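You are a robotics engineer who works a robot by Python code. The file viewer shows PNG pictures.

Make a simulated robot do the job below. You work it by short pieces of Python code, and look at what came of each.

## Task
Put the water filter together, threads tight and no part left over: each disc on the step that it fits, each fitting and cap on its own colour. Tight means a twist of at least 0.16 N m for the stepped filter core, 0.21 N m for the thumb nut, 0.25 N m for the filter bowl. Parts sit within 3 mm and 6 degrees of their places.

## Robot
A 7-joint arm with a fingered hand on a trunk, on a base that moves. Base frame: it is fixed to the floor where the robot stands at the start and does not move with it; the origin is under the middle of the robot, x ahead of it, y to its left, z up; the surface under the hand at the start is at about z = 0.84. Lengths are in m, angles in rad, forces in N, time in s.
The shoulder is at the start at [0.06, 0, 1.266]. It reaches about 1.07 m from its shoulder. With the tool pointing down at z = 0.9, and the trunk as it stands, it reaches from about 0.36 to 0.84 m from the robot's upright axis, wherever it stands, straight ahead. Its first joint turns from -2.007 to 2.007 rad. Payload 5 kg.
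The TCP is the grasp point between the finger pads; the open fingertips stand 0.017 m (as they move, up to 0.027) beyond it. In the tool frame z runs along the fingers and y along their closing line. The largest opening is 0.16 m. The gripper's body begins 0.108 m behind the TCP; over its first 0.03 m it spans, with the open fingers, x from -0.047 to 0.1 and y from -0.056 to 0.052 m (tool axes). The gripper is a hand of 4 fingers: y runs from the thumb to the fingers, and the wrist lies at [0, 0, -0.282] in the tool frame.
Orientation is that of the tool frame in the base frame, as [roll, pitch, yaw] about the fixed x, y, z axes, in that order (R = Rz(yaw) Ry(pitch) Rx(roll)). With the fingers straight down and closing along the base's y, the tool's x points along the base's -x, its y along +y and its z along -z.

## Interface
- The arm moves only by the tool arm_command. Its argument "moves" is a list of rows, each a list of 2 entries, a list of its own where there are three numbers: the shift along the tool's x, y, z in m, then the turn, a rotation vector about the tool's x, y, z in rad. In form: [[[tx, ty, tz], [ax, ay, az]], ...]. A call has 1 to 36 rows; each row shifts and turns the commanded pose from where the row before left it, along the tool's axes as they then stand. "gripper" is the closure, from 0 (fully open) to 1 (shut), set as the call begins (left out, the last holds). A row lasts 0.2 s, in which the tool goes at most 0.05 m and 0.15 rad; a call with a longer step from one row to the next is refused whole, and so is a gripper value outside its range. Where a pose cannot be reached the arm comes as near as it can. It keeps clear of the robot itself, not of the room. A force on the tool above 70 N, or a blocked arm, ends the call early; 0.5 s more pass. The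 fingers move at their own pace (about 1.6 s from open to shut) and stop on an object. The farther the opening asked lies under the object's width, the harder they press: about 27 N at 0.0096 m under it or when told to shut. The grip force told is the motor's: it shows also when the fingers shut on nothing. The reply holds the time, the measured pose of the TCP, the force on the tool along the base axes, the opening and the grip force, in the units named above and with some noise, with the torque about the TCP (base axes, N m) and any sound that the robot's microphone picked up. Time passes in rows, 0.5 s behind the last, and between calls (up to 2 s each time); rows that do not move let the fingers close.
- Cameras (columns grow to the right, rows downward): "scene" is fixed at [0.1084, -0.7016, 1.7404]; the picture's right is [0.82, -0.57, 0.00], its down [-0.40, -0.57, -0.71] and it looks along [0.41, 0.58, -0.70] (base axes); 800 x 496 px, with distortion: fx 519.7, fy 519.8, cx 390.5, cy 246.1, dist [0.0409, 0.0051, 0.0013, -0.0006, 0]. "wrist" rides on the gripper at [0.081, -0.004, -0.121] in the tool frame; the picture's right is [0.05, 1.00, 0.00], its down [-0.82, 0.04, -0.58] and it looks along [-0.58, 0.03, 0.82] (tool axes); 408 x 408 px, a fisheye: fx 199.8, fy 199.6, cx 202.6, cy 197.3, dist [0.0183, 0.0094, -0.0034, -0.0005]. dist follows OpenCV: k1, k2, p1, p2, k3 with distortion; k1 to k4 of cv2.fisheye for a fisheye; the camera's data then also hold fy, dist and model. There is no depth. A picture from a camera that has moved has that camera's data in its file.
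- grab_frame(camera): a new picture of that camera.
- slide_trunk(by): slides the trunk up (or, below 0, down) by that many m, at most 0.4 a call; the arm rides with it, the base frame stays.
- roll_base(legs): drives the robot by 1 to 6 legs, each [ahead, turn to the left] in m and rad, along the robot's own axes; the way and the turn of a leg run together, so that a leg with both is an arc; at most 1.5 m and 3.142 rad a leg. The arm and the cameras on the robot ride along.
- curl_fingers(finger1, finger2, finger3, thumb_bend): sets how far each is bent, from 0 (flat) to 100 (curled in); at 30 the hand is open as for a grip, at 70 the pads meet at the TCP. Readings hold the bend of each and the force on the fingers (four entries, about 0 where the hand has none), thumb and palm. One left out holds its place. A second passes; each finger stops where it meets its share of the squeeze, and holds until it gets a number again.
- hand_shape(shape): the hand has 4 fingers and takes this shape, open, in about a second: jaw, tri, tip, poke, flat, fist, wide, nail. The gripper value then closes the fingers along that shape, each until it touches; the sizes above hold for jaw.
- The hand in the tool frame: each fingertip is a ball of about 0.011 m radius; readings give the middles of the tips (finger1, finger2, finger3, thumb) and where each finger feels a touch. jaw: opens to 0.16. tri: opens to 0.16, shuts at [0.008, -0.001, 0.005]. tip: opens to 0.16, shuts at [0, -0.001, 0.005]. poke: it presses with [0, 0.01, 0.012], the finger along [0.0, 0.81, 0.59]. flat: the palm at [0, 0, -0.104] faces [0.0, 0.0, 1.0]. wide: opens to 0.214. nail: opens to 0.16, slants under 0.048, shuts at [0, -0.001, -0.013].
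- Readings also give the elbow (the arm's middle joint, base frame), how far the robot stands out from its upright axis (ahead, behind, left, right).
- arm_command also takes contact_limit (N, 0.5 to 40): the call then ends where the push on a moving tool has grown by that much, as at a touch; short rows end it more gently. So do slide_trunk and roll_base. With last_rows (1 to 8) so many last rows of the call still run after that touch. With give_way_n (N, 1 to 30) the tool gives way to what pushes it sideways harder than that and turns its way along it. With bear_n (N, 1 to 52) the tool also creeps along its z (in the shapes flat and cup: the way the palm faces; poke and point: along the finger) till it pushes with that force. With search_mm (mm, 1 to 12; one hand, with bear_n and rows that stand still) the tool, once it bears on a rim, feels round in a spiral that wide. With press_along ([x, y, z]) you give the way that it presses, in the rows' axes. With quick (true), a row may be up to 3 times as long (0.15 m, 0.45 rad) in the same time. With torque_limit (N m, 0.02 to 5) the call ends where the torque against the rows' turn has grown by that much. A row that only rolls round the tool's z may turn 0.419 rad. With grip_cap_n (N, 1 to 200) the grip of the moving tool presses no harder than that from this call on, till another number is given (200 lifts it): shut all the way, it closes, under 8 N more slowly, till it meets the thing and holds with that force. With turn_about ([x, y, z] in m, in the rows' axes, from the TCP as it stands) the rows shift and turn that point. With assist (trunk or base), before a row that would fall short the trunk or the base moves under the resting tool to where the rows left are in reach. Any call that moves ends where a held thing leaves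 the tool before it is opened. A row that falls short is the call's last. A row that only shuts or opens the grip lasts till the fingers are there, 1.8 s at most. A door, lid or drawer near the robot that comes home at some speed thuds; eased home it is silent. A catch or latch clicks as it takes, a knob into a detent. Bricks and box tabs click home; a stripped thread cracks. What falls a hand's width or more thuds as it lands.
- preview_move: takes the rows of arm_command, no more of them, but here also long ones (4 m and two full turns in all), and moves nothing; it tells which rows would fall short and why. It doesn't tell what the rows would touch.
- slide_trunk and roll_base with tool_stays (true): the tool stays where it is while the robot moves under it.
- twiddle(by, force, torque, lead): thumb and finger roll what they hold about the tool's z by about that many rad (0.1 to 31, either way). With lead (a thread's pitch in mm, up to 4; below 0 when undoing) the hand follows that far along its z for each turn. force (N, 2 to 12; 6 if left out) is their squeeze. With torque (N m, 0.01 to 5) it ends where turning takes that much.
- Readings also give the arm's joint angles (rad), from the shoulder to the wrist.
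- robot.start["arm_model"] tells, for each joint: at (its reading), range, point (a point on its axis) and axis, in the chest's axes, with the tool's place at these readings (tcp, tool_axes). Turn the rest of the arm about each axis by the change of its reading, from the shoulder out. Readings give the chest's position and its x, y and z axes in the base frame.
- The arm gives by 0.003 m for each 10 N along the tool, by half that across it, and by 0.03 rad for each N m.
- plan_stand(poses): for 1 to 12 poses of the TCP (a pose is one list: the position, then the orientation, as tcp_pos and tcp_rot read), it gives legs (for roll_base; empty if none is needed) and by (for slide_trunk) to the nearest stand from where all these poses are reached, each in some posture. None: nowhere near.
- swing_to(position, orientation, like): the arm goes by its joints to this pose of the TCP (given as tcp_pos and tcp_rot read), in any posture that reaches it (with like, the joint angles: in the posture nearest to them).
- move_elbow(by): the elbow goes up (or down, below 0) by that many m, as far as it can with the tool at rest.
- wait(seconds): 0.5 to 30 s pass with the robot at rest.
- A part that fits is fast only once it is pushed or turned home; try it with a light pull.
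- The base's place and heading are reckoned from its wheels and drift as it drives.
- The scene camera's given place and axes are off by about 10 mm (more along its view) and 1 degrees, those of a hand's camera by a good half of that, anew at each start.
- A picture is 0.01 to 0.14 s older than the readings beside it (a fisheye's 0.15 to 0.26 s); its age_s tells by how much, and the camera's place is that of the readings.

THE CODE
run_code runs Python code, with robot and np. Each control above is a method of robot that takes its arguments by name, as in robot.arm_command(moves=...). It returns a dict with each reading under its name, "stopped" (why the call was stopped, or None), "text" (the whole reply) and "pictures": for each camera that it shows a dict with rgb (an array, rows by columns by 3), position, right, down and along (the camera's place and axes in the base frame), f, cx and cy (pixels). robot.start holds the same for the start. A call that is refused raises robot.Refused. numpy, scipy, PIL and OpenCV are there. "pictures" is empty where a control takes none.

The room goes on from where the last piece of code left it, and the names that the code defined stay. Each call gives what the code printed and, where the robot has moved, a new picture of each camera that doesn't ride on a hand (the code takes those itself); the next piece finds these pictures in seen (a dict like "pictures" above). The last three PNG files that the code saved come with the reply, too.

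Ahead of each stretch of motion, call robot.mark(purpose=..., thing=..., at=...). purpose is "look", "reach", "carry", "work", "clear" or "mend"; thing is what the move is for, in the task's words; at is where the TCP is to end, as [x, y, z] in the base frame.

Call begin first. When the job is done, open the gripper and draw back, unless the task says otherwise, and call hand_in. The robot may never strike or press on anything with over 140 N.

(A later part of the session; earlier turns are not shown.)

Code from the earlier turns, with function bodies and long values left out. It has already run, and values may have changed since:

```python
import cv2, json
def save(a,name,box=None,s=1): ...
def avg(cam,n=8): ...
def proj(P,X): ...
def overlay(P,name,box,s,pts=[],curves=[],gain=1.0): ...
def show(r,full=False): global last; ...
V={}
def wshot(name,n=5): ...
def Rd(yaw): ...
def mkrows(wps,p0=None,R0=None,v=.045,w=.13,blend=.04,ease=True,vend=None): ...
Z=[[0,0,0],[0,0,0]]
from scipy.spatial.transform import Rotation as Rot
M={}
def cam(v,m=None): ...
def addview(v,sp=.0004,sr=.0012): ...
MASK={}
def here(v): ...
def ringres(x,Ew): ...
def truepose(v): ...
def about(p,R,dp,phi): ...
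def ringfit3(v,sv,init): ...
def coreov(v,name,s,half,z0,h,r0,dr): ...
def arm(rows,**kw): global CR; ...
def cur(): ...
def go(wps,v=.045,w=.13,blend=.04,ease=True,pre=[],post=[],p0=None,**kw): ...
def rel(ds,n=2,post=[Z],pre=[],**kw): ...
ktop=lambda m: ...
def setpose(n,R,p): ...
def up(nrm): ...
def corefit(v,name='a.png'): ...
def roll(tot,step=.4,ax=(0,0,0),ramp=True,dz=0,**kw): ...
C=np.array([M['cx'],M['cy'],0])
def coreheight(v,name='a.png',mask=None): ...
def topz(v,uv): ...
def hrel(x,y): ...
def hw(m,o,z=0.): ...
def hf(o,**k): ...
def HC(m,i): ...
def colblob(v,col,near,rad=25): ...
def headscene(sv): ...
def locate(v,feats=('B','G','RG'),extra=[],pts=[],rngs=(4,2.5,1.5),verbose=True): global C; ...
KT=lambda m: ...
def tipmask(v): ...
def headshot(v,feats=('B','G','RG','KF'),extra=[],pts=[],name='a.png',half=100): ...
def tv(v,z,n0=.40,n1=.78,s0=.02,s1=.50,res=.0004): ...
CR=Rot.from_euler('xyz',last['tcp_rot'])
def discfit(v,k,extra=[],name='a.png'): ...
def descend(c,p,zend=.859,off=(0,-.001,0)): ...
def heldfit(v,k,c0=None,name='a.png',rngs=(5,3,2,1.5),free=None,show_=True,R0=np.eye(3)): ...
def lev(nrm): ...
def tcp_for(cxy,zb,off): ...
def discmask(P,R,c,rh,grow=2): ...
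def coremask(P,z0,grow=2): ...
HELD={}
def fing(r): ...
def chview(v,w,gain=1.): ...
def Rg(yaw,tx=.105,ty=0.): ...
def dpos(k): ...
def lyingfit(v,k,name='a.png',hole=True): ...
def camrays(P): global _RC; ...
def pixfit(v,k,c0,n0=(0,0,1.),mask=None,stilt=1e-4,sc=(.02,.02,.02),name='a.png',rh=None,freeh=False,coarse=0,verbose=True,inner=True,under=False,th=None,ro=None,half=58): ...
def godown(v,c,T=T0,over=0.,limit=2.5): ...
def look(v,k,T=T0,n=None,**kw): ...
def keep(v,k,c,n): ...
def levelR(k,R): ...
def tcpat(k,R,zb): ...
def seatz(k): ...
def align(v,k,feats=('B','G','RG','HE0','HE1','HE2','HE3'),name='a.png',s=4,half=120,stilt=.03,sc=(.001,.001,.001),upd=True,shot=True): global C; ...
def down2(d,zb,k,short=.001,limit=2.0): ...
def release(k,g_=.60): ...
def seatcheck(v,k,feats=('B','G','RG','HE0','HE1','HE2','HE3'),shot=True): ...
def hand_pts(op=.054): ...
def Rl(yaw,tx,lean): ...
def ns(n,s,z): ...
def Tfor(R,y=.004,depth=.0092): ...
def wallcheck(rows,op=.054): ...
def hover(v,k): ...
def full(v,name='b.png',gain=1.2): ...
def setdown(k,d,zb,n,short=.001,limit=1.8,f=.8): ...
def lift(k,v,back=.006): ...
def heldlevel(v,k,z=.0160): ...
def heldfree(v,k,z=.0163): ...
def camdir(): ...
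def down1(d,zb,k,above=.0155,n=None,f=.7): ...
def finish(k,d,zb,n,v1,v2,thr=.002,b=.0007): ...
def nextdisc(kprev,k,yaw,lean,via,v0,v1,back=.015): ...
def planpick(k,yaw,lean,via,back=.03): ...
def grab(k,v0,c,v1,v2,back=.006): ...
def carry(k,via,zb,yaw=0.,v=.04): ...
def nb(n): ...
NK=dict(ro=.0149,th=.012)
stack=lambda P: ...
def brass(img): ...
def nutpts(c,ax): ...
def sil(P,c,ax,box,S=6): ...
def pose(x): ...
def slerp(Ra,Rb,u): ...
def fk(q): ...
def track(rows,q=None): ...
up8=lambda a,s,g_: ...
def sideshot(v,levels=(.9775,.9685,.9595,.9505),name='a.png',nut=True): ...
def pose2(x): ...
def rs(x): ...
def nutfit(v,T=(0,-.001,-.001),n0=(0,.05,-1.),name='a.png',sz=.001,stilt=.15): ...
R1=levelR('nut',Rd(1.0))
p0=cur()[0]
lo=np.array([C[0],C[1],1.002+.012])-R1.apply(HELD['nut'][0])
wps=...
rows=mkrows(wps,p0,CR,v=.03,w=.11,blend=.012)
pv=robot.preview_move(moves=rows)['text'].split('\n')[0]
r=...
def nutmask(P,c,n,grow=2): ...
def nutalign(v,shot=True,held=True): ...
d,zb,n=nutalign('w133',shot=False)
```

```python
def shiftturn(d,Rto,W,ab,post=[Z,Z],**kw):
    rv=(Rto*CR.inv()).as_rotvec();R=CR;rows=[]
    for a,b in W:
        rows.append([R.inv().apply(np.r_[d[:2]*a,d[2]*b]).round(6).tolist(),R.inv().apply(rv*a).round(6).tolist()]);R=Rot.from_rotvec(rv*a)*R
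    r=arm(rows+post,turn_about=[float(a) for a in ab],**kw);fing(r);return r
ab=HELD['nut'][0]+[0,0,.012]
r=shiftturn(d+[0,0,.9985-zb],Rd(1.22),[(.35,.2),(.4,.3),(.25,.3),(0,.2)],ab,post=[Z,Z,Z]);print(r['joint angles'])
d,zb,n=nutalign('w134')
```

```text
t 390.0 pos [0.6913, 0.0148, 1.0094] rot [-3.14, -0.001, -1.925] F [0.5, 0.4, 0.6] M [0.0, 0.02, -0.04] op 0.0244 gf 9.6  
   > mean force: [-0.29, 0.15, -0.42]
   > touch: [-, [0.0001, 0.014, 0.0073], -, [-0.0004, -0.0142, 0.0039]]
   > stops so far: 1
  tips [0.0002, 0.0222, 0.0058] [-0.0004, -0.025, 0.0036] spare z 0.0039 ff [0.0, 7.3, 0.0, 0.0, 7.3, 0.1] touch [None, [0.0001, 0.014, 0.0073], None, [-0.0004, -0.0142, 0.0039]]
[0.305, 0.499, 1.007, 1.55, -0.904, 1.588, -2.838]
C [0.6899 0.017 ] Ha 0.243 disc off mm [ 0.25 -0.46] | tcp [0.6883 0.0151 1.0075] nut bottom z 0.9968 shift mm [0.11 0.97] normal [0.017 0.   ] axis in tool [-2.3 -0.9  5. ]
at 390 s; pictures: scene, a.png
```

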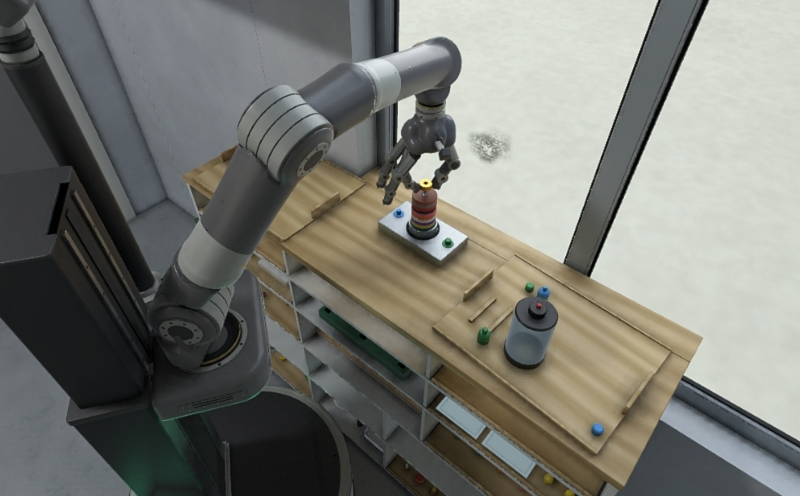

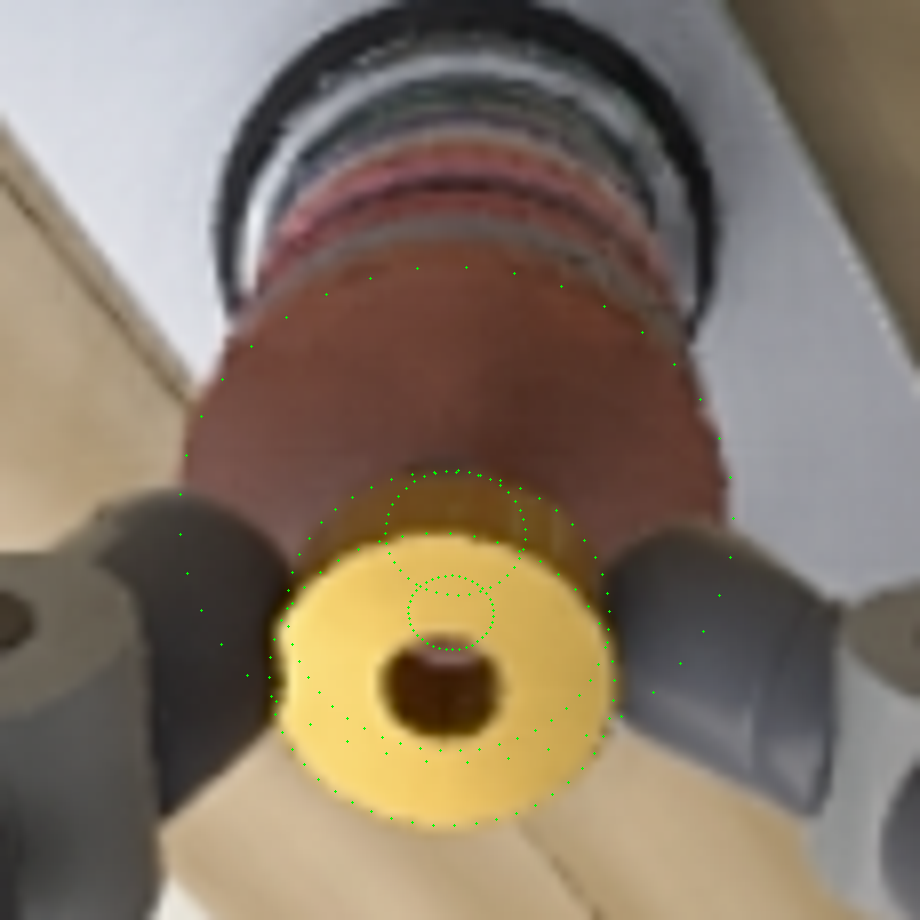

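```python
r=rel([[.0002,.0005,-.0012]]+[[0,0,-.0015]]*6,n=1,post=[],contact_limit=2.5);fing(r)
d,zb,n=nutalign('w135');nutfit('w135',T=HELD['nut'][0],n0=HELD['nut'][1],stilt=.05,name='b.png',sz=.0005)
```

```text
t 391.9 pos [0.6908, 0.0154, 1.0026] rot [-3.14, -0.001, -1.925] F [0.6, 0.3, 0.5] M [0.04, 0.03, -0.01] op 0.0238 gf 9.2 STOP: stopped in row 7: the force on the tool changed by as much as was asked; the commanded pose now lies on the row's line, as far along as the tool got
   > touch: [-, [-0.0002, 0.0147, 0.0075], -, [-0.0007, -0.0156, 0.0034]]
   > stops so far: 1
   > stopped in row 7: the force on the tool changed by as much as was asked; the commanded pose now lies on the row's line, as far along as the tool got
  tips [-0.0004, 0.0212, 0.0061] [0.0002, -0.0261, 0.0037] spare z 0.0039 ff [0.0, 7.5, 0.1, 0.0, 8.3, 0.0] touch [None, [-0.0002, 0.0147, 0.0075], None, [-0.0007, -0.0156, 0.0034]]
C [0.6921 0.0159] Ha 0.243 disc off mm [ 0.29 -0.26] | tcp [0.6906 0.0148 1.0004] nut bottom z 0.9897 shift mm [-0.03  0.27] normal [0.016 0.001] axis in tool [-1.6 -1.   5. ]
nut: top in tool [-1.1 -1.4 -1.3] normal in tool [ 0.059  0.012 -0.998] world n [-0.059  0.012] z 1.0013 | sd [0.29 0.08 0.47] [0.012 0.013] bias -0.04 blur 0.61 hole 9.8 rms 4.8
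at 392 s; pictures: scene, a.png, b.png
```

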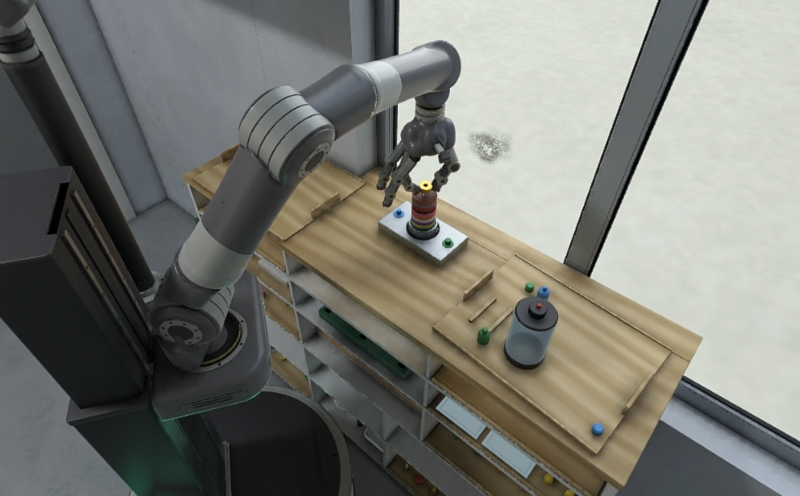

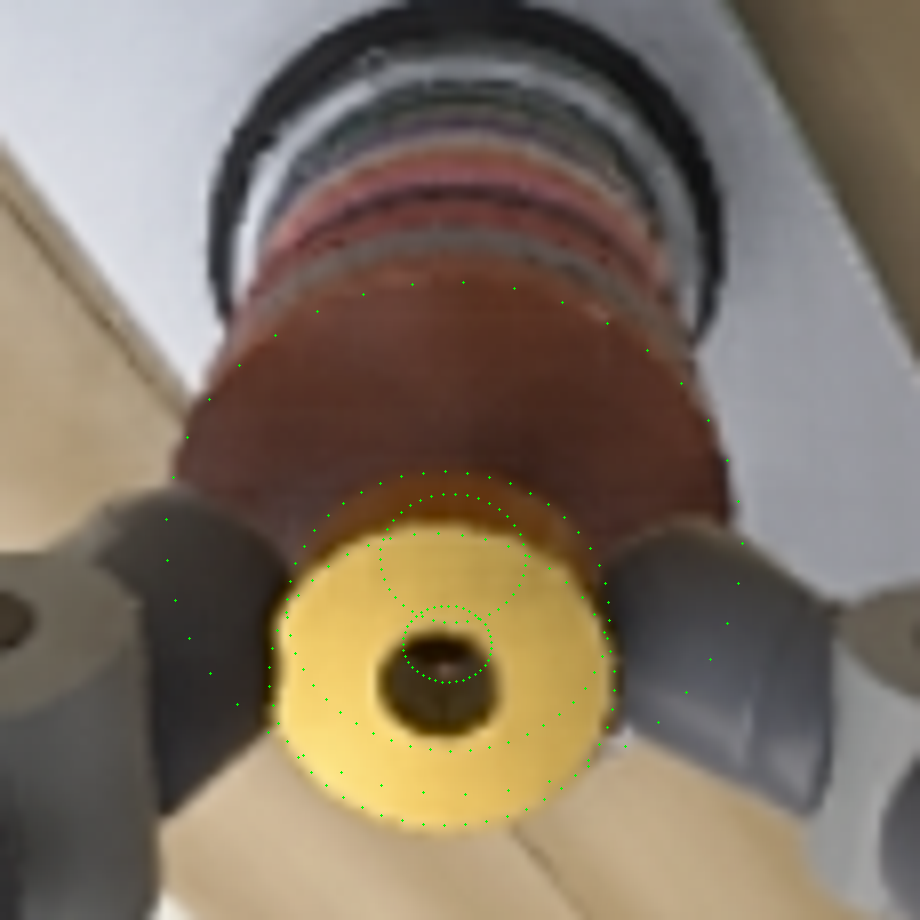

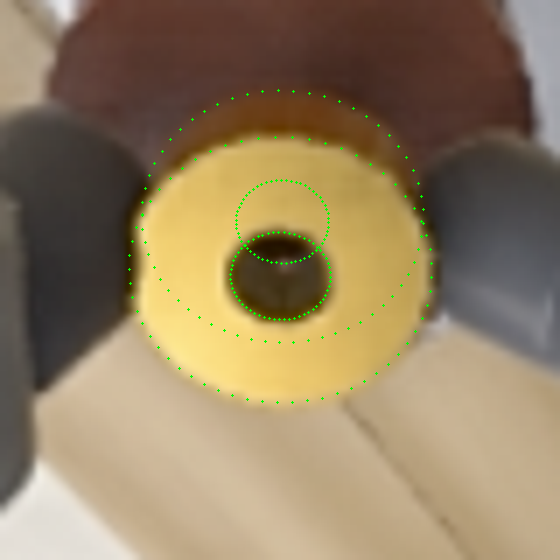

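```python
robot.mark(purpose='work',thing='thumb nut',at=[.692,.016,.996])
r=arm([[[-.0008,0,.0008],[0,0,0]],[[0,0,.001],[0,0,0]],[[0,0,.001],[0,0,0]],[[0,0,.001],[0,0,0]]],contact_limit=4);fing(r)
wshot('w136');nutfit('w136',T=HELD['nut'][0],n0=(.02,0,-1),stilt=.05,name='b.png',sz=.0005);d,zb,n=nutalign('w136',shot=False)
```

```text
t 393.0 pos [0.6911, 0.0158, 0.9978] rot [-3.14, -0.001, -1.925] F [0.0, 1.4, -0.2] M [-0.03, 0.0, -0.01] op 0.0242 gf 9.1  
   > touch: [-, [0.0005, 0.0138, 0.0064], -, [0.0004, -0.0146, 0.0038]]
   > stops so far: 1
  tips [-0.0004, 0.0212, 0.0061] [0.0002, -0.0261, 0.0037] spare z 0.0039 ff [0.1, 7.7, 0.0, 0.0, 7.6, 0.0] touch [None, [0.0005, 0.0138, 0.0064], None, [0.0004, -0.0146, 0.0038]]
nut: top in tool [-1.4 -1.5 -1.3] normal in tool [ 0.019 -0.019 -1.   ] world n [-0.019 -0.019] z 1.0013 | sd [0.29 0.06 0.47] [0.009 0.009] bias 0.0 blur 0.58 hole 9.8 rms 5.9
C [0.6909 0.0165] Ha 0.242 disc off mm [ 0.28 -0.26] | tcp [0.69   0.0159 0.9966] nut bottom z 0.9859 shift mm [-0.82 -0.42] normal [ 0.01  -0.021] axis in tool [-0.9 -0.6  5. ]
at 393 s; pictures: scene, b.png, a.png
```

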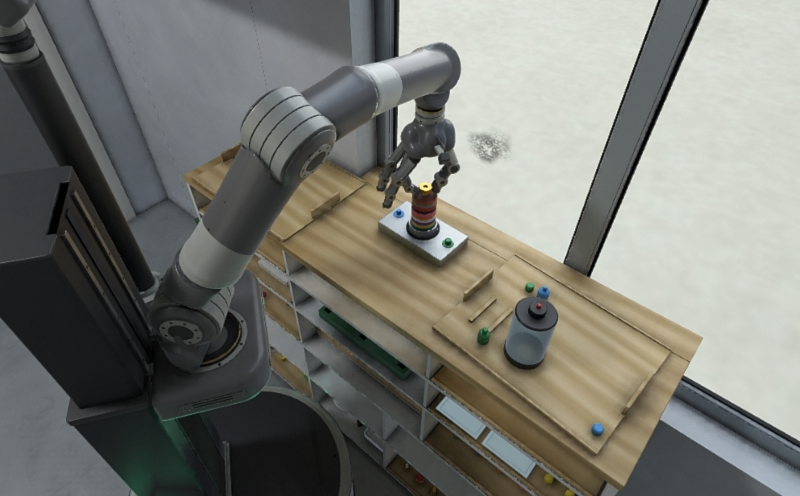

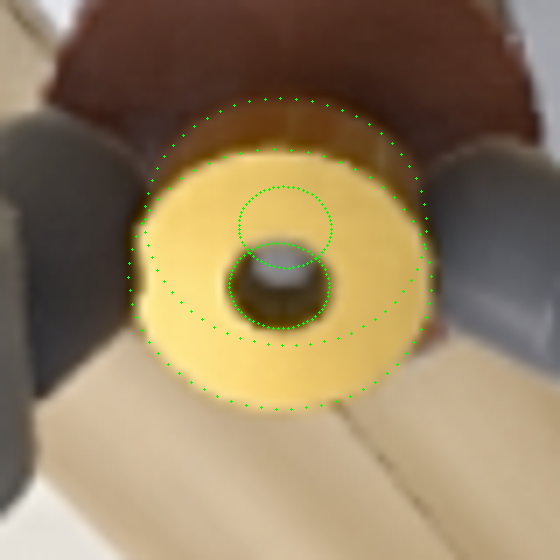

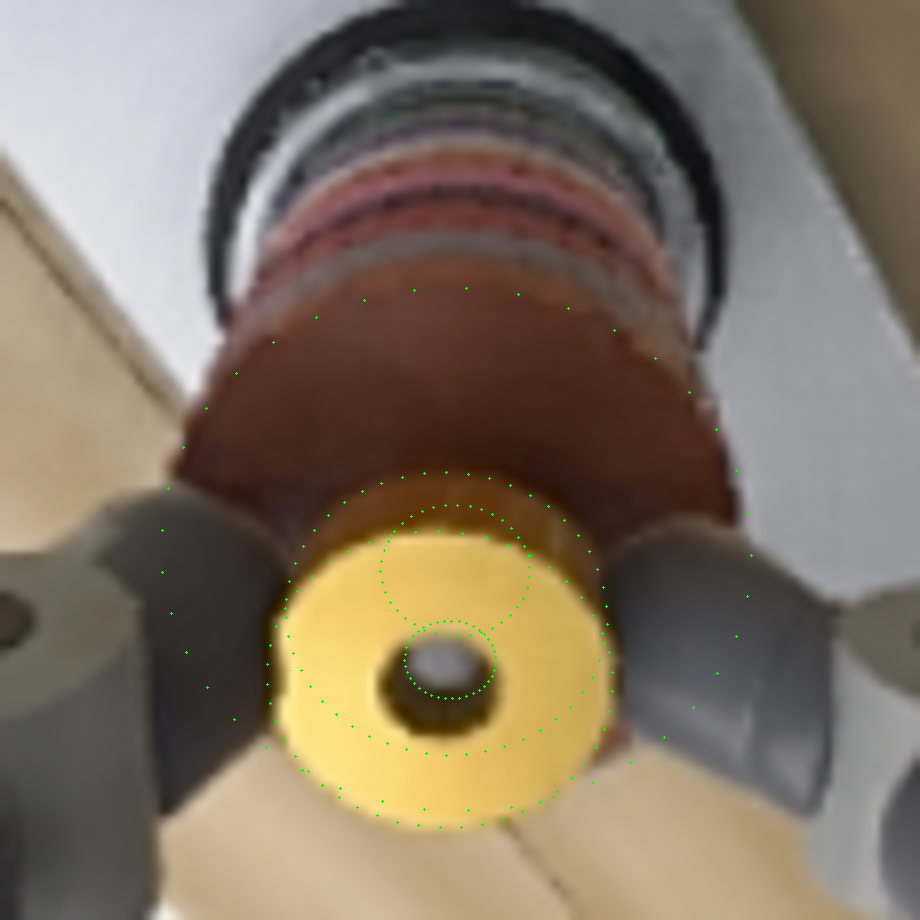

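```python
import inspect
wshot('w137'); full('w137','a.png')
Ps=avg('scene',6); V['s47']=Ps
save(cv2.resize(Ps['rgb'],None,fx=1.6,fy=1.6,interpolation=cv2.INTER_CUBIC),'b.png')
print(np.array(last['tcp_rot']), CR.as_euler('xyz'))
```

```text
[-3.14  -0.001 -1.925] [-3.1411 -0.0003 -1.9227]
at 393 s; pictures: a.png, b.png
```

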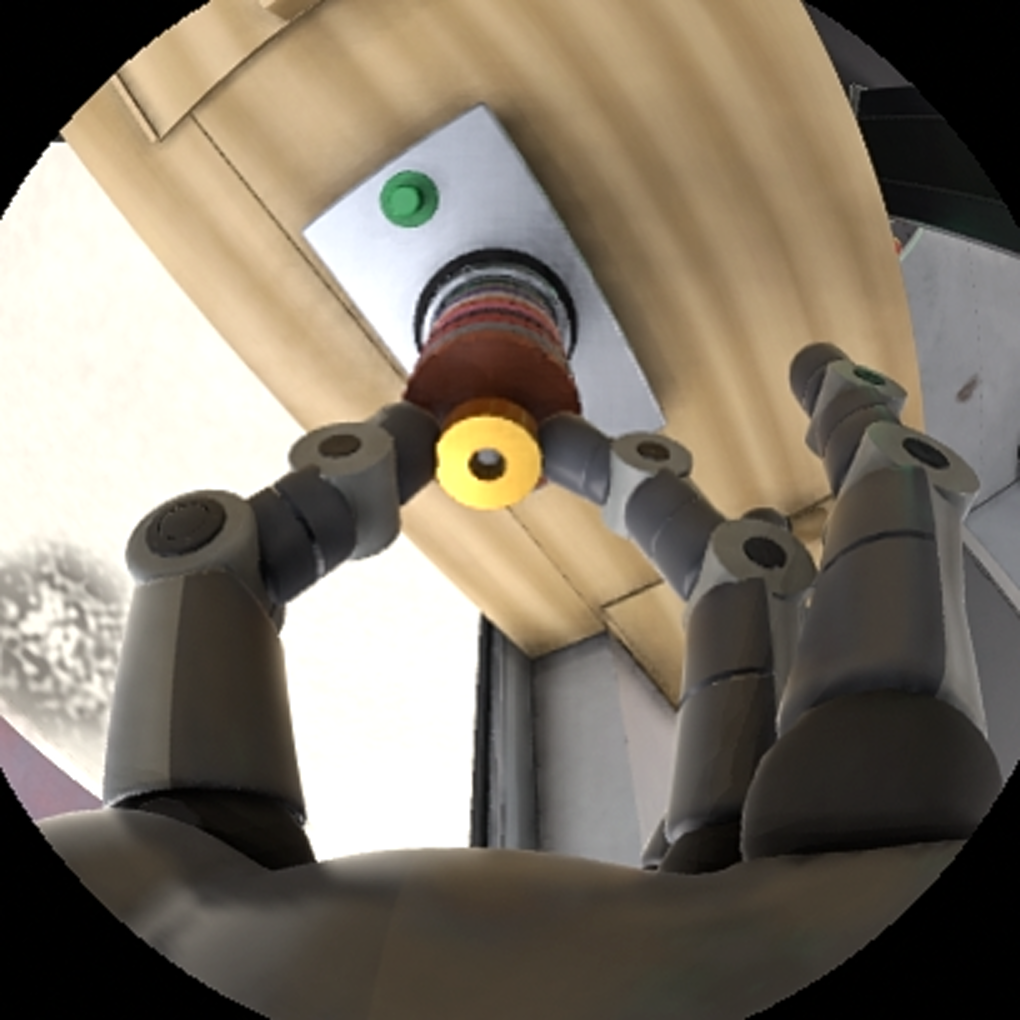

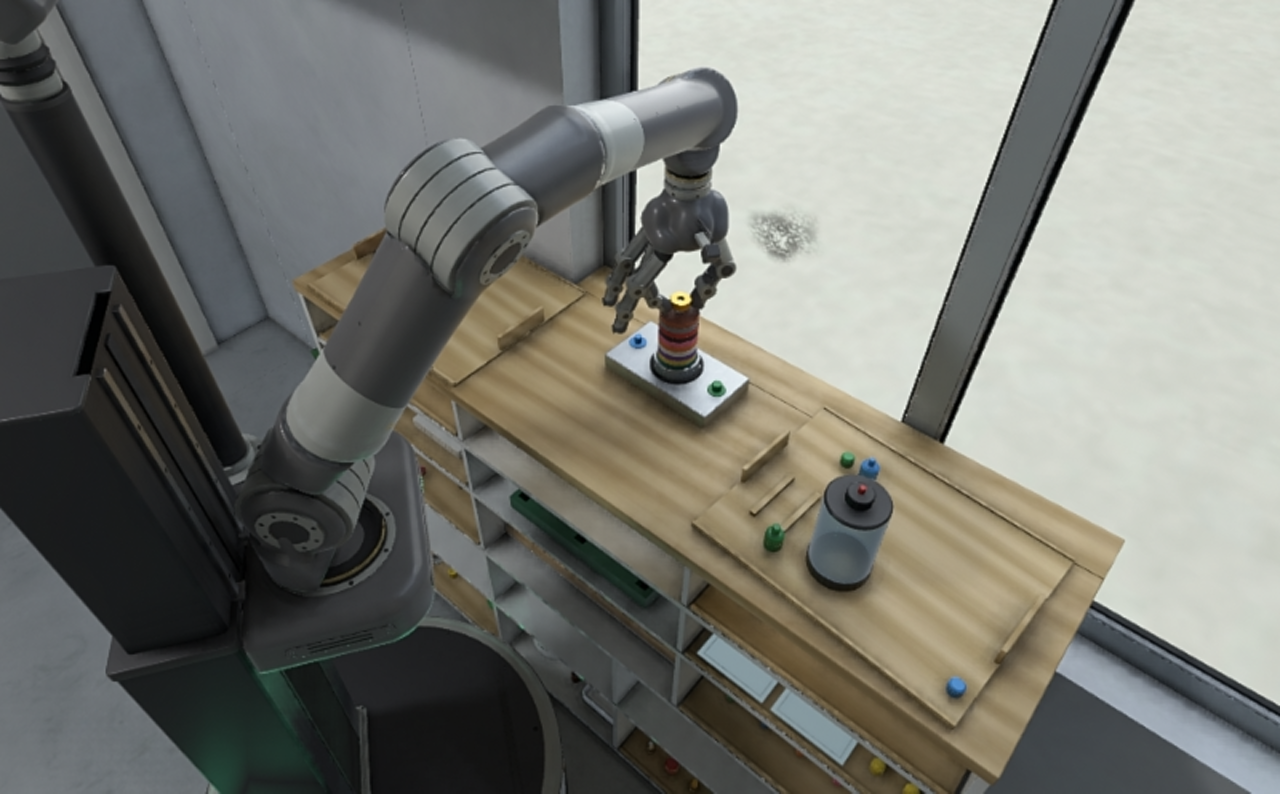

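```python
robot.mark(purpose='work',thing='thumb nut',at=[0.6911,0.0158,0.9978])
r=arm([Z,Z,Z],gripper=.78);fing(r)
wshot('w138')
a=V['w137']['rgb'][125:225,145:245];b=V['w138']['rgb'][125:225,145:245]
save(np.hstack([up8(a,6,1.1),up8(b,6,1.1)]),'b.png')
print(NK,HELD['nut'])
nutfit('w138',T=(-.0014,-.0014,.002),n0=(0,0,-1.),sz=.005,stilt=.05)
print(HELD['nut'])
```

```text
t 394.9 pos [0.691, 0.0156, 0.9975] rot [-3.14, -0.001, -1.925] F [-1.0, 0.9, -0.3] M [0.0, 0.03, -0.01] op 0.0341 gf 0.1  
   > mean force: [0.22, 0.09, -0.15]
   > stops so far: 1
  tips [-0.0002, 0.0283, 0.0063] [0.0008, -0.0307, 0.0042] spare z -0.0141 ff [0.0, 0.0, 0.0, 0.0, 0.1, 0.0] touch None
{'ro': 0.0149, 'th': 0.012} (array([-0.0014, -0.0015, -0.0013]), array([ 0.0192, -0.0193, -0.9996]))
nut: top in tool [-2.1 -1.3  4.8] normal in tool [-0.003  0.002 -1.   ] world n [0.003 0.002] z 0.9952 | sd [0.83 0.04 1.39] [0.007 0.006] bias -0.1 blur 0.6 hole 9.8 rms 6.8
(array([-0.0021, -0.0013,  0.0048]), array([-0.0032,  0.0018, -1.    ]))
at 395 s; pictures: scene, b.png, a.png
```

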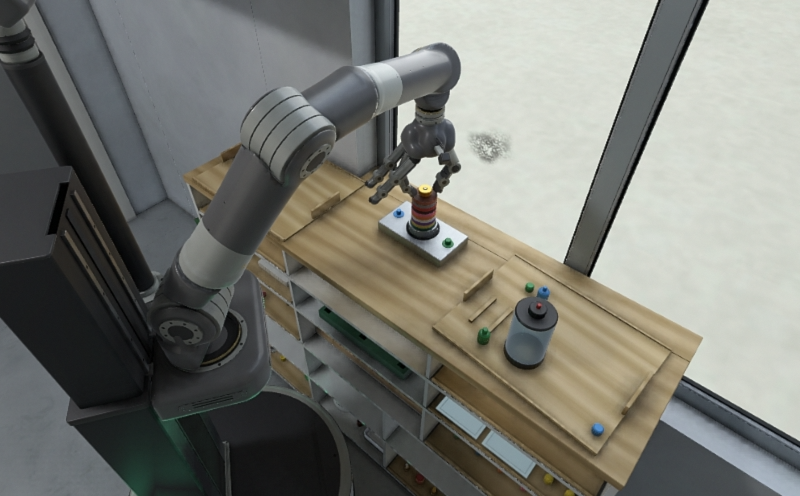

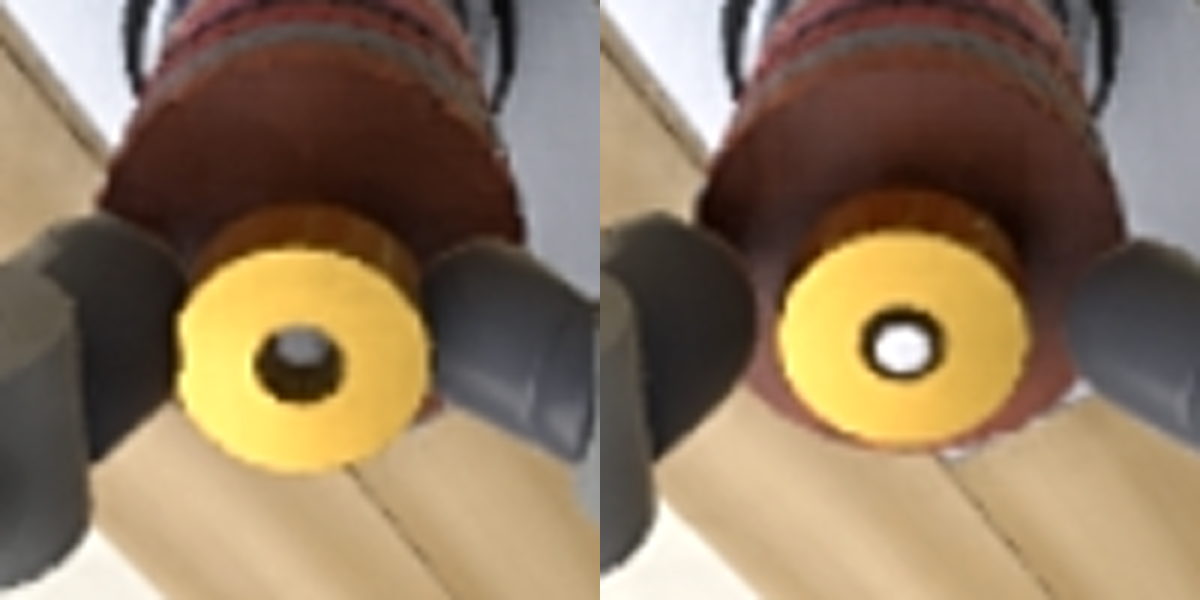

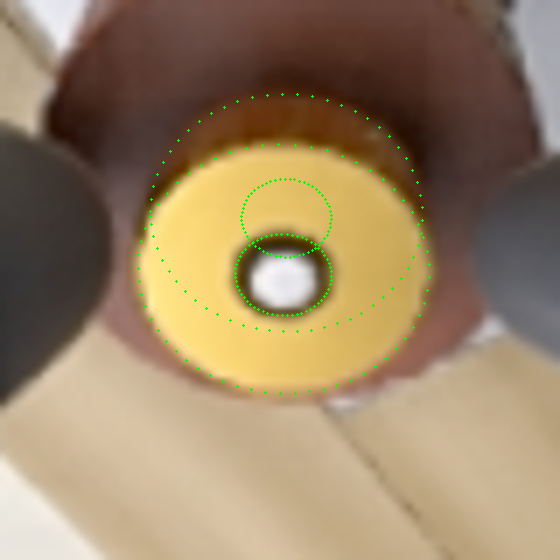

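```python
r=arm([Z,Z],gripper=.92,grip_cap_n=9);fing(r)
r=roll(2.4,step=.16,ax=(-.0012,-.0013,0),bear_n=2,torque_limit=.1);fing(r)
wshot('w139')
a=V['w138']['rgb'][125:225,145:245];b=V['w139']['rgb'][125:225,145:245]
save(np.hstack([up8(a,6,1.1),up8(b,6,1.1)]),'b.png')
nutfit('w139',T=(-.0014,-.0014,.004),n0=(0,0,-1.),sz=.003,stilt=.05)
```

```text
t 396.0 pos [0.6904, 0.0162, 0.9966] rot [-3.14, -0.001, -1.925] F [-0.5, 0.0, -0.5] M [0.0, 0.04, 0.01] op 0.0267 gf 9.1  
   > mean force: [0.05, -0.01, 0.12]
   > touch: [-, [-0.0001, 0.0139, 0.0059], -, [-0.0003, -0.0148, 0.004]]
   > stops so far: 1
  tips [-0.0004, 0.0221, 0.0064] [0.0001, -0.0256, 0.0035] spare z -0.0039 ff [0.1, 6.8, 0.1, 0.1, 7.2, 0.1] touch [None, [-0.0001, 0.0139, 0.0059], None, [-0.0003, -0.0148, 0.004]]
t 399.6 pos [0.6916, 0.0177, 0.9956] rot [3.139, -0.003, 1.957] F [-1.5, 2.4, 2.0] M [0.01, 0.0, 0.03] op 0.0266 gf 9.3  
   > touch: [-, [0.0005, 0.014, 0.0062], -, [0.0, -0.0146, 0.0034]]
   > stops so far: 1
   q7 -0.555 Mz 0.03
  tips [-0.0004, 0.0221, 0.0064] [0.0005, -0.0254, 0.0042] spare z 0.0036 ff [0.0, 7.9, 0.0, 0.1, 9.0, 0.1] touch [None, [0.0005, 0.014, 0.0062], None, [0.0, -0.0146, 0.0034]]
nut: top in tool [-1.4 -0.7  3.4] normal in tool [-0.003  0.015 -1.   ] world n [0.003 0.015] z 0.9966 | sd [0.81 0.1  1.37] [0.011 0.012] bias 0.02 blur 0.68 hole 9.8 rms 7.3
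at 400 s; pictures: scene, b.png, a.png
```

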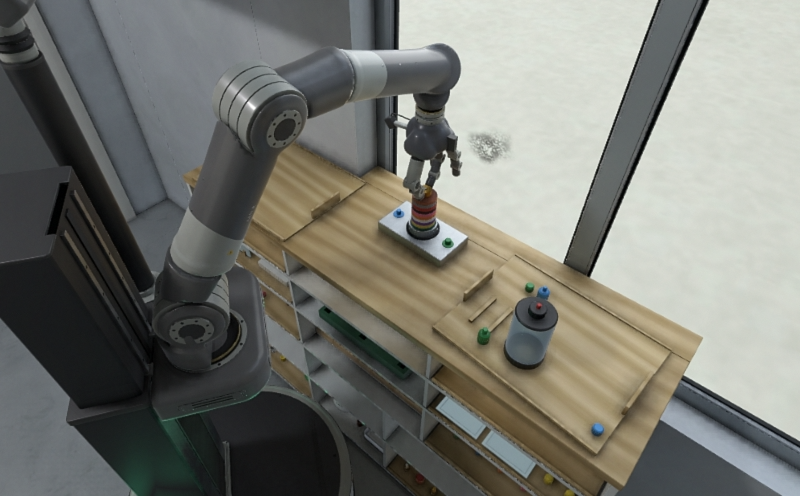

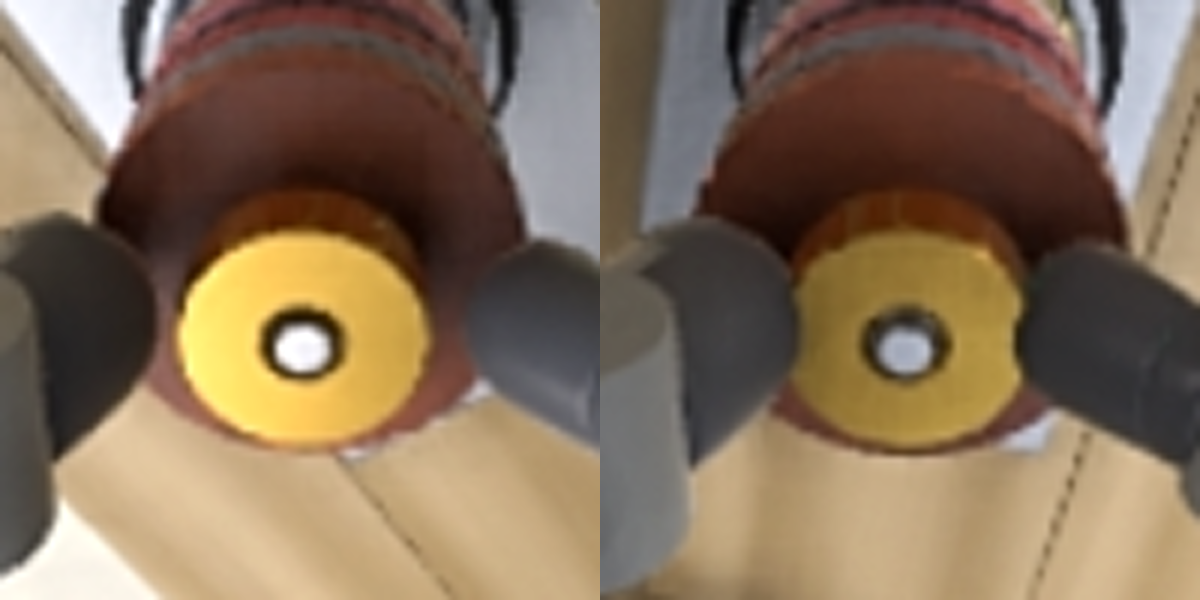

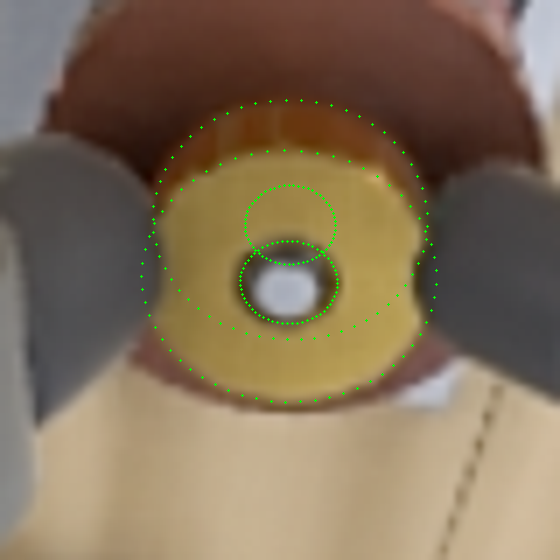

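```python
r=show(robot.wait(seconds=.5));fing(r)
print(CR.inv().apply(r['contact_force']))
print([k for k in r.keys()])
```

```text
t 400.1 pos [0.6916, 0.0177, 0.9956] rot [3.138, -0.004, 1.957] F [-2.5, 1.4, 2.3] M [0.03, -0.02, 0.06] op 0.0266 gf 8.7  
   > mean force: [-2.32, 1.86, 1.83]
   > touch: [-, [0.0001, 0.0145, 0.0056], -, [-0.0002, -0.0154, 0.0039]]
   > stops so far: 1
  tips [-0.0004, 0.0221, 0.0064] [0.0005, -0.0254, 0.0042] spare z 0.0036 ff [0.0, 7.8, 0.0, 0.0, 9.0, 0.0] touch [None, [0.0001, 0.0145, 0.0056], None, [-0.0002, -0.0154, 0.0039]]
[ 2.2424 -1.7814 -2.3018]
['stopped', 'text', 'clock', 'tcp_pos', 'tcp_rot', 'contact_force', 'mean force', 'moment', 'opening', 'grasp_force', 'shape', 'bend', 'finger forces', 'fingertips', 'touch', 'joint angles', 'elbow', 'trunk travel left (down, up)', 'robot x, y, heading', 'stands out', 'chest position', 'chest axes', 'stops so far', 'pictures']
at 400 s; pictures: scene
```

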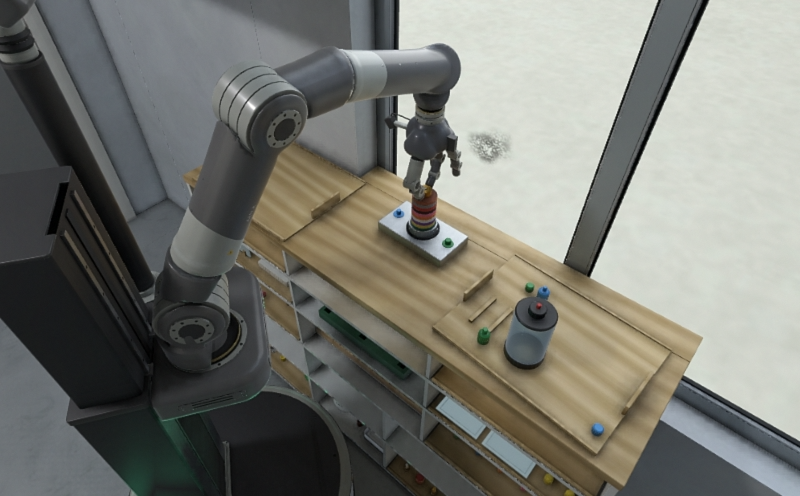

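```python
def screw(tot,step=.16,ax=(-.0013,-.0006,0),d=(0,0,0),nd=3,dz=0,post=[],pre=[],ramp=True,**kw):
    n=int(np.ceil(abs(tot)/step))+(1 if ramp else 0);w=np.ones(n)
    if ramp and n>2: w[0]=w[-1]=.5
    w=w/w.sum();R=CR;rows=[]
    for i,a in enumerate(w):
        s=R.inv().apply(np.array(d,float)/nd) if i<nd else np.zeros(3)
        rows.append([(s+[0,0,dz*a]).round(6).tolist(),[0,0,float(tot*a)]]);R=R*Rot.from_rotvec([0,0,tot*a])
    r=arm(pre+rows+post,turn_about=[float(a) for a in ax],**kw);fing(r);print('   q7',r['joint angles'][6],'Mz',r['moment'][2]);return r
r=screw(3.3,d=(-.0007,.0006,.0002),post=[Z,Z],torque_limit=.1)
wshot('w140')
a=V['w139']['rgb'][125:225,145:245];b=V['w140']['rgb'][125:225,145:245]
save(np.hstack([up8(a,6,1.1),up8(b,6,1.1)]),'b.png')
nutfit('w140',T=(-.0014,-.001,.004),n0=(0,0,-1.),sz=.003,stilt=.05)
```

```text
t 404.9 pos [0.6924, 0.0162, 0.9954] rot [3.14, 0.002, -1.34] F [-0.4, -0.1, 0.3] M [-0.02, 0.03, 0.02] op 0.0266 gf 9.3  
   > mean force: [-0.51, -0.07, 0.13]
   > touch: [-, [-0.0005, 0.0133, 0.0061], -, [0.0005, -0.0151, 0.0042]]
   > stops so far: 1
  tips [-0.0004, 0.0221, 0.0064] [-0.0001, -0.0258, 0.0035] spare z 0.0036 ff [0.1, 8.4, 0.0, 0.1, 7.5, 0.0] touch [None, [-0.0005, 0.0133, 0.0061], None, [0.0005, -0.0151, 0.0042]]
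   q7 2.592 Mz 0.02
nut: top in tool [-1.6 -1.6  4.1] normal in tool [ 0.038 -0.035 -0.999] world n [-0.038 -0.035] z 0.9959 | sd [0.85 0.22 1.48] [0.017 0.023] bias -0.0 blur 0.72 hole 9.8 rms 5.3
at 405 s; pictures: scene, b.png, a.png
```

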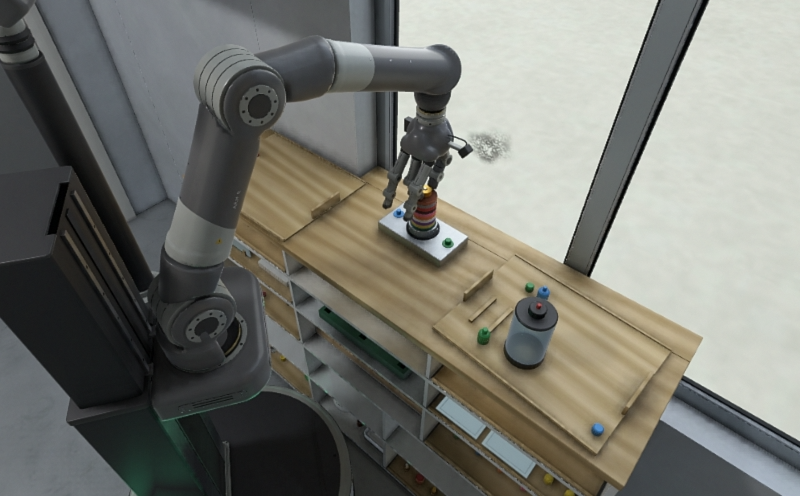

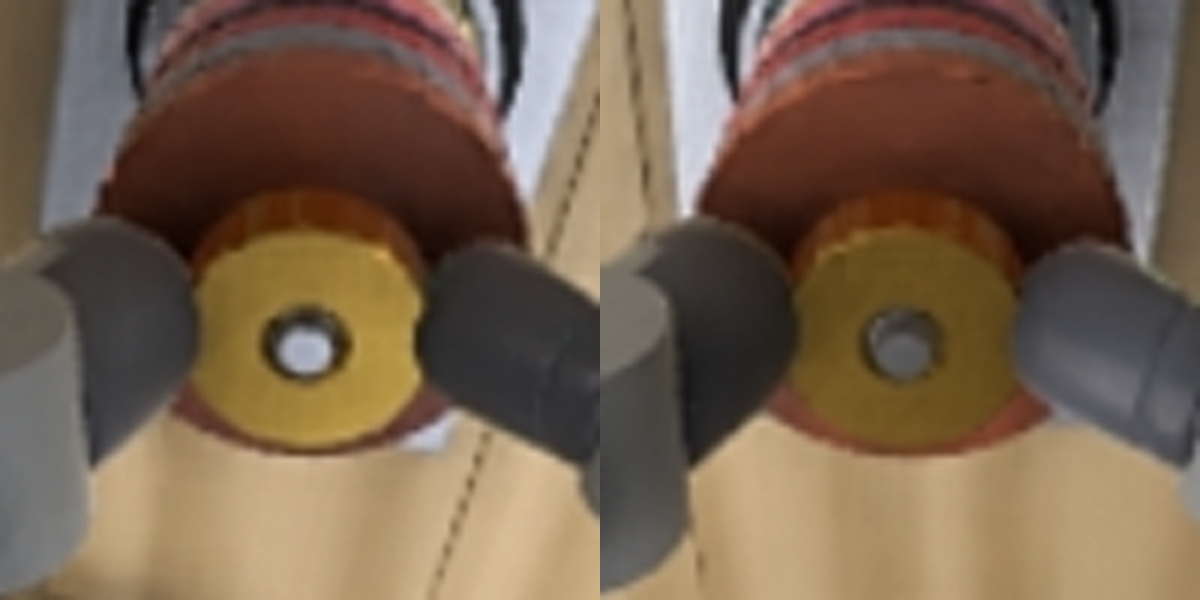

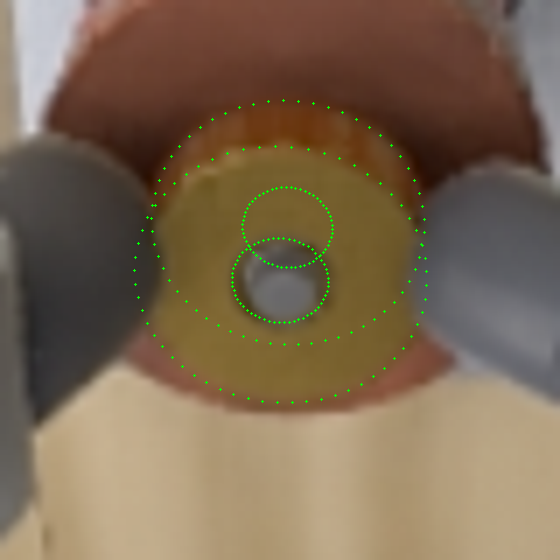

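```python
robot.mark(purpose='work',thing='thumb nut',at=[0.6915,0.0162,0.9954])
r=screw(-5.4,step=.4,pre=[[[0,0,-.0015],[0,0,0]]],post=[[[0,0,.0013],[0,0,0]],Z],gripper=.76)
r=arm([Z,Z],gripper=.92,grip_cap_n=10);fing(r)
```

```text
t 408.9 pos [0.6907, 0.0172, 0.9961] rot [-3.14, 0.001, -2.224] F [0.1, 0.8, -0.2] M [-0.01, 0.03, 0.01] op 0.0387 gf 0.1  
   > stops so far: 1
  tips [0.0003, 0.0291, 0.0065] [-0.0007, -0.0309, 0.0034] spare z -0.0145 ff [0.0, 0.0, 0.0, 0.0, 0.1, 0.1] touch None
   q7 -2.555 Mz 0.01
t 410.2 pos [0.6909, 0.0172, 0.9958] rot [-3.14, 0.001, -2.224] F [1.0, 0.1, -0.4] M [-0.01, -0.02, -0.01] op 0.0264 gf 10.3  
   > mean force: [-0.03, -0.14, 0.22]
   > touch: [-, [-0.0001, 0.0139, 0.006], -, [-0.0014, -0.0145, 0.0039]]
   > stops so far: 1
  tips [0.0001, 0.022, 0.0058] [0.0, -0.0242, 0.0041] spare z -0.0018 ff [0.2, 7.7, 0.1, 0.1, 8.1, 0.0] touch [None, [-0.0001, 0.0139, 0.006], None, [-0.0014, -0.0145, 0.0039]]
at 410 s; pictures: scene
```

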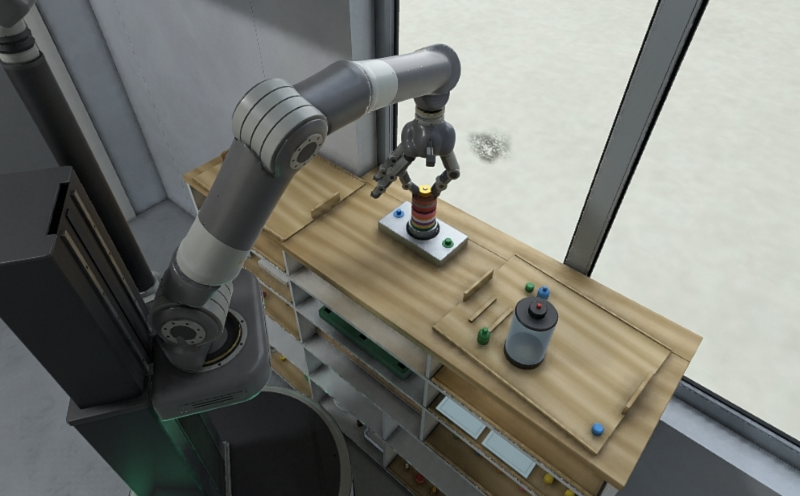

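```python
wshot('w141')
r=screw(5.3,step=.165,dz=.0004,post=[Z,Z],torque_limit=.1)
wshot('w142')
a=V['w141']['rgb'][125:225,145:245];b=V['w142']['rgb'][125:225,145:245]
save(np.hstack([up8(a,6,1.1),up8(b,6,1.1)]),'b.png')
nutfit('w142',T=(-.0014,-.001,.005),n0=(0,0,-1.),sz=.003,stilt=.02)
```

```text
t 417.6 pos [0.692, 0.0168, 0.995] rot [3.14, 0.003, -1.236] F [2.0, -1.5, 0.5] M [0.0, 0.01, 0.02] op 0.0263 gf 9.8  
   > mean force: [0.73, 0.02, -0.17]
   > touch: [-, [0.001, 0.0147, 0.0059], -, [-0.0007, -0.0149, 0.0033]]
   > stops so far: 1
  tips [0.0001, 0.022, 0.0058] [0.0, -0.0242, 0.0041] spare z 0.0044 ff [0.0, 7.4, 0.0, 0.0, 8.6, 0.1] touch [None, [0.001, 0.0147, 0.0059], None, [-0.0007, -0.0149, 0.0033]]
   q7 2.487 Mz 0.02
nut: top in tool [-0.9 -1.4  3.6] normal in tool [ 0.017 -0.008 -1.   ] world n [-0.017 -0.008] z 0.9964 | sd [0.9  0.27 1.6 ] [0.016 0.018] bias 0.1 blur 0.88 hole 9.8 rms 5.7
at 418 s; pictures: scene, b.png, a.png
```

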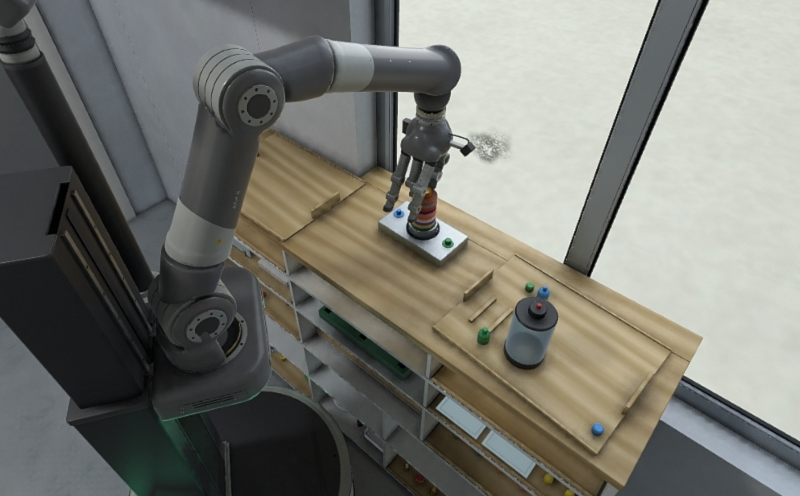

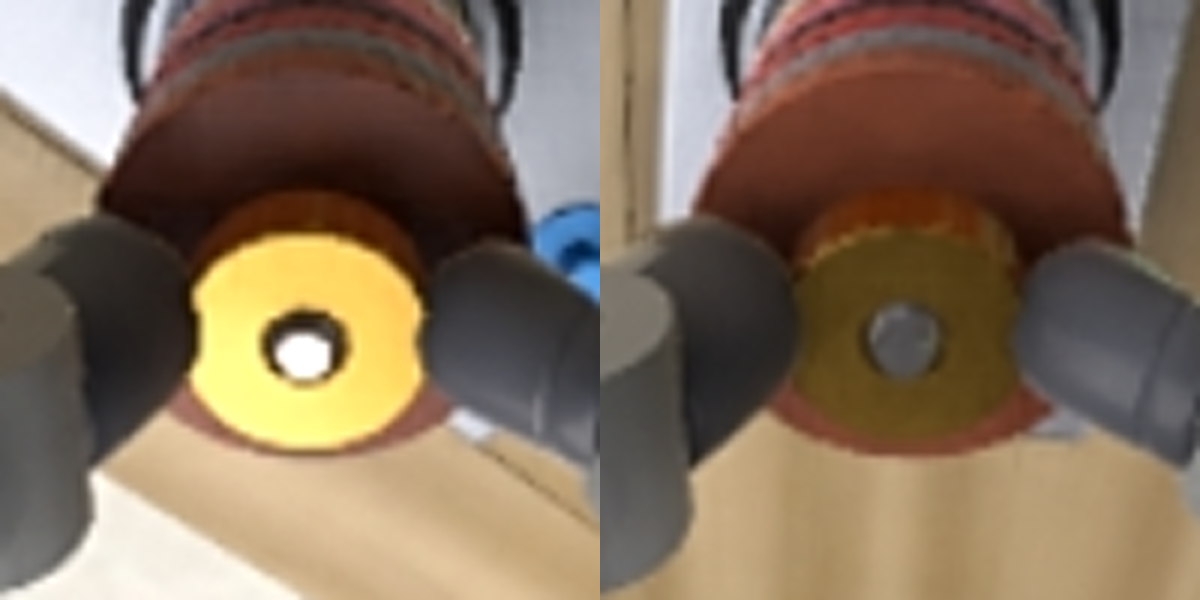

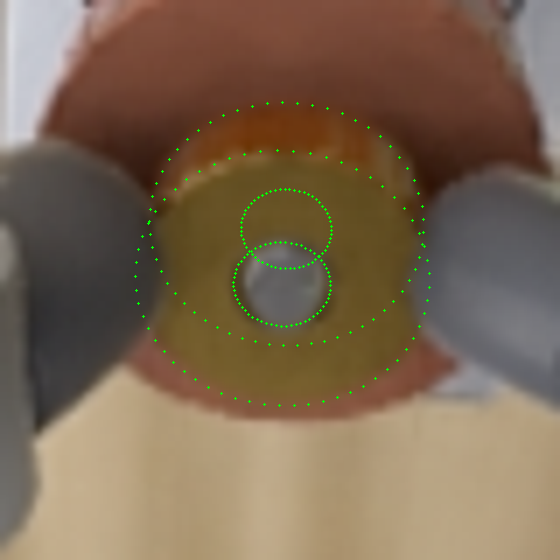

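```python
r=screw(-5.4,step=.4,pre=[[[0,0,-.0015],[0,0,0]]],post=[[[0,0,.0013],[0,0,0]],Z],gripper=.76)
r=arm([Z,Z],gripper=.95,grip_cap_n=13);fing(r)
wshot('w143')
if np.linalg.norm(r['mean force'])<2.5:
    r=screw(5.2,step=.16,dz=.0004,post=[Z,Z],torque_limit=.08)
wshot('w144')
a=V['w143']['rgb'][125:225,145:245];b=V['w144']['rgb'][125:225,145:245]
save(np.hstack([up8(a,6,1.1),up8(b,6,1.1)]),'b.png')
```

```text
t 421.4 pos [0.6916, 0.0157, 0.9962] rot [3.141, 0.004, -2.12] F [0.3, 0.3, -0.1] M [-0.01, -0.01, 0.0] op 0.0379 gf 0.2  
   > stops so far: 1
  tips [0.0003, 0.03, 0.006] [0.0001, -0.0327, 0.0043] spare z -0.0147 ff [0.1, 0.0, 0.1, 0.1, 0.0, 0.0] touch None
   q7 -2.651 Mz 0.0
t 423.3 pos [0.6917, 0.0155, 0.9956] rot [3.141, 0.003, -2.123] F [-2.3, -1.4, -0.3] M [0.0, 0.04, 0.0] op 0.0265 gf 12.6  
   > mean force: [-0.77, -0.41, 0.2]
   > touch: [-, [-0.0015, 0.0146, 0.0058], -, [-0.0024, -0.0146, 0.0039]]
   > stops so far: 1
  tips [-0.0001, 0.0218, 0.0056] [-0.0001, -0.0252, 0.004] spare z 0.0031 ff [0.0, 11.1, 0.0, 0.0, 10.0, 0.0] touch [None, [-0.0015, 0.0146, 0.0058], None, [-0.0024, -0.0146, 0.0039]]
t 430.7 pos [0.6932, 0.0156, 0.995] rot [3.141, 0.001, -1.034] F [0.6, -0.8, -0.7] M [0.01, -0.04, 0.02] op 0.0258 gf 13.1  
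   > mean force: [1.11, -0.72, 0.23]
   > touch: [-, [-0.0001, 0.0143, 0.0062], -, [-0.0016, -0.015, 0.0054]]
   > stops so far: 1
  tips [-0.0001, 0.0218, 0.0056] [-0.0001, -0.0252, 0.004] spare z 0.0046 ff [0.0, 10.8, 0.1, 0.1, 9.9, 0.1] touch [None, [-0.0001, 0.0143, 0.0062], None, [-0.0016, -0.015, 0.0054]]
   q7 2.292 Mz 0.02
at 431 s; pictures: scene, b.png
```

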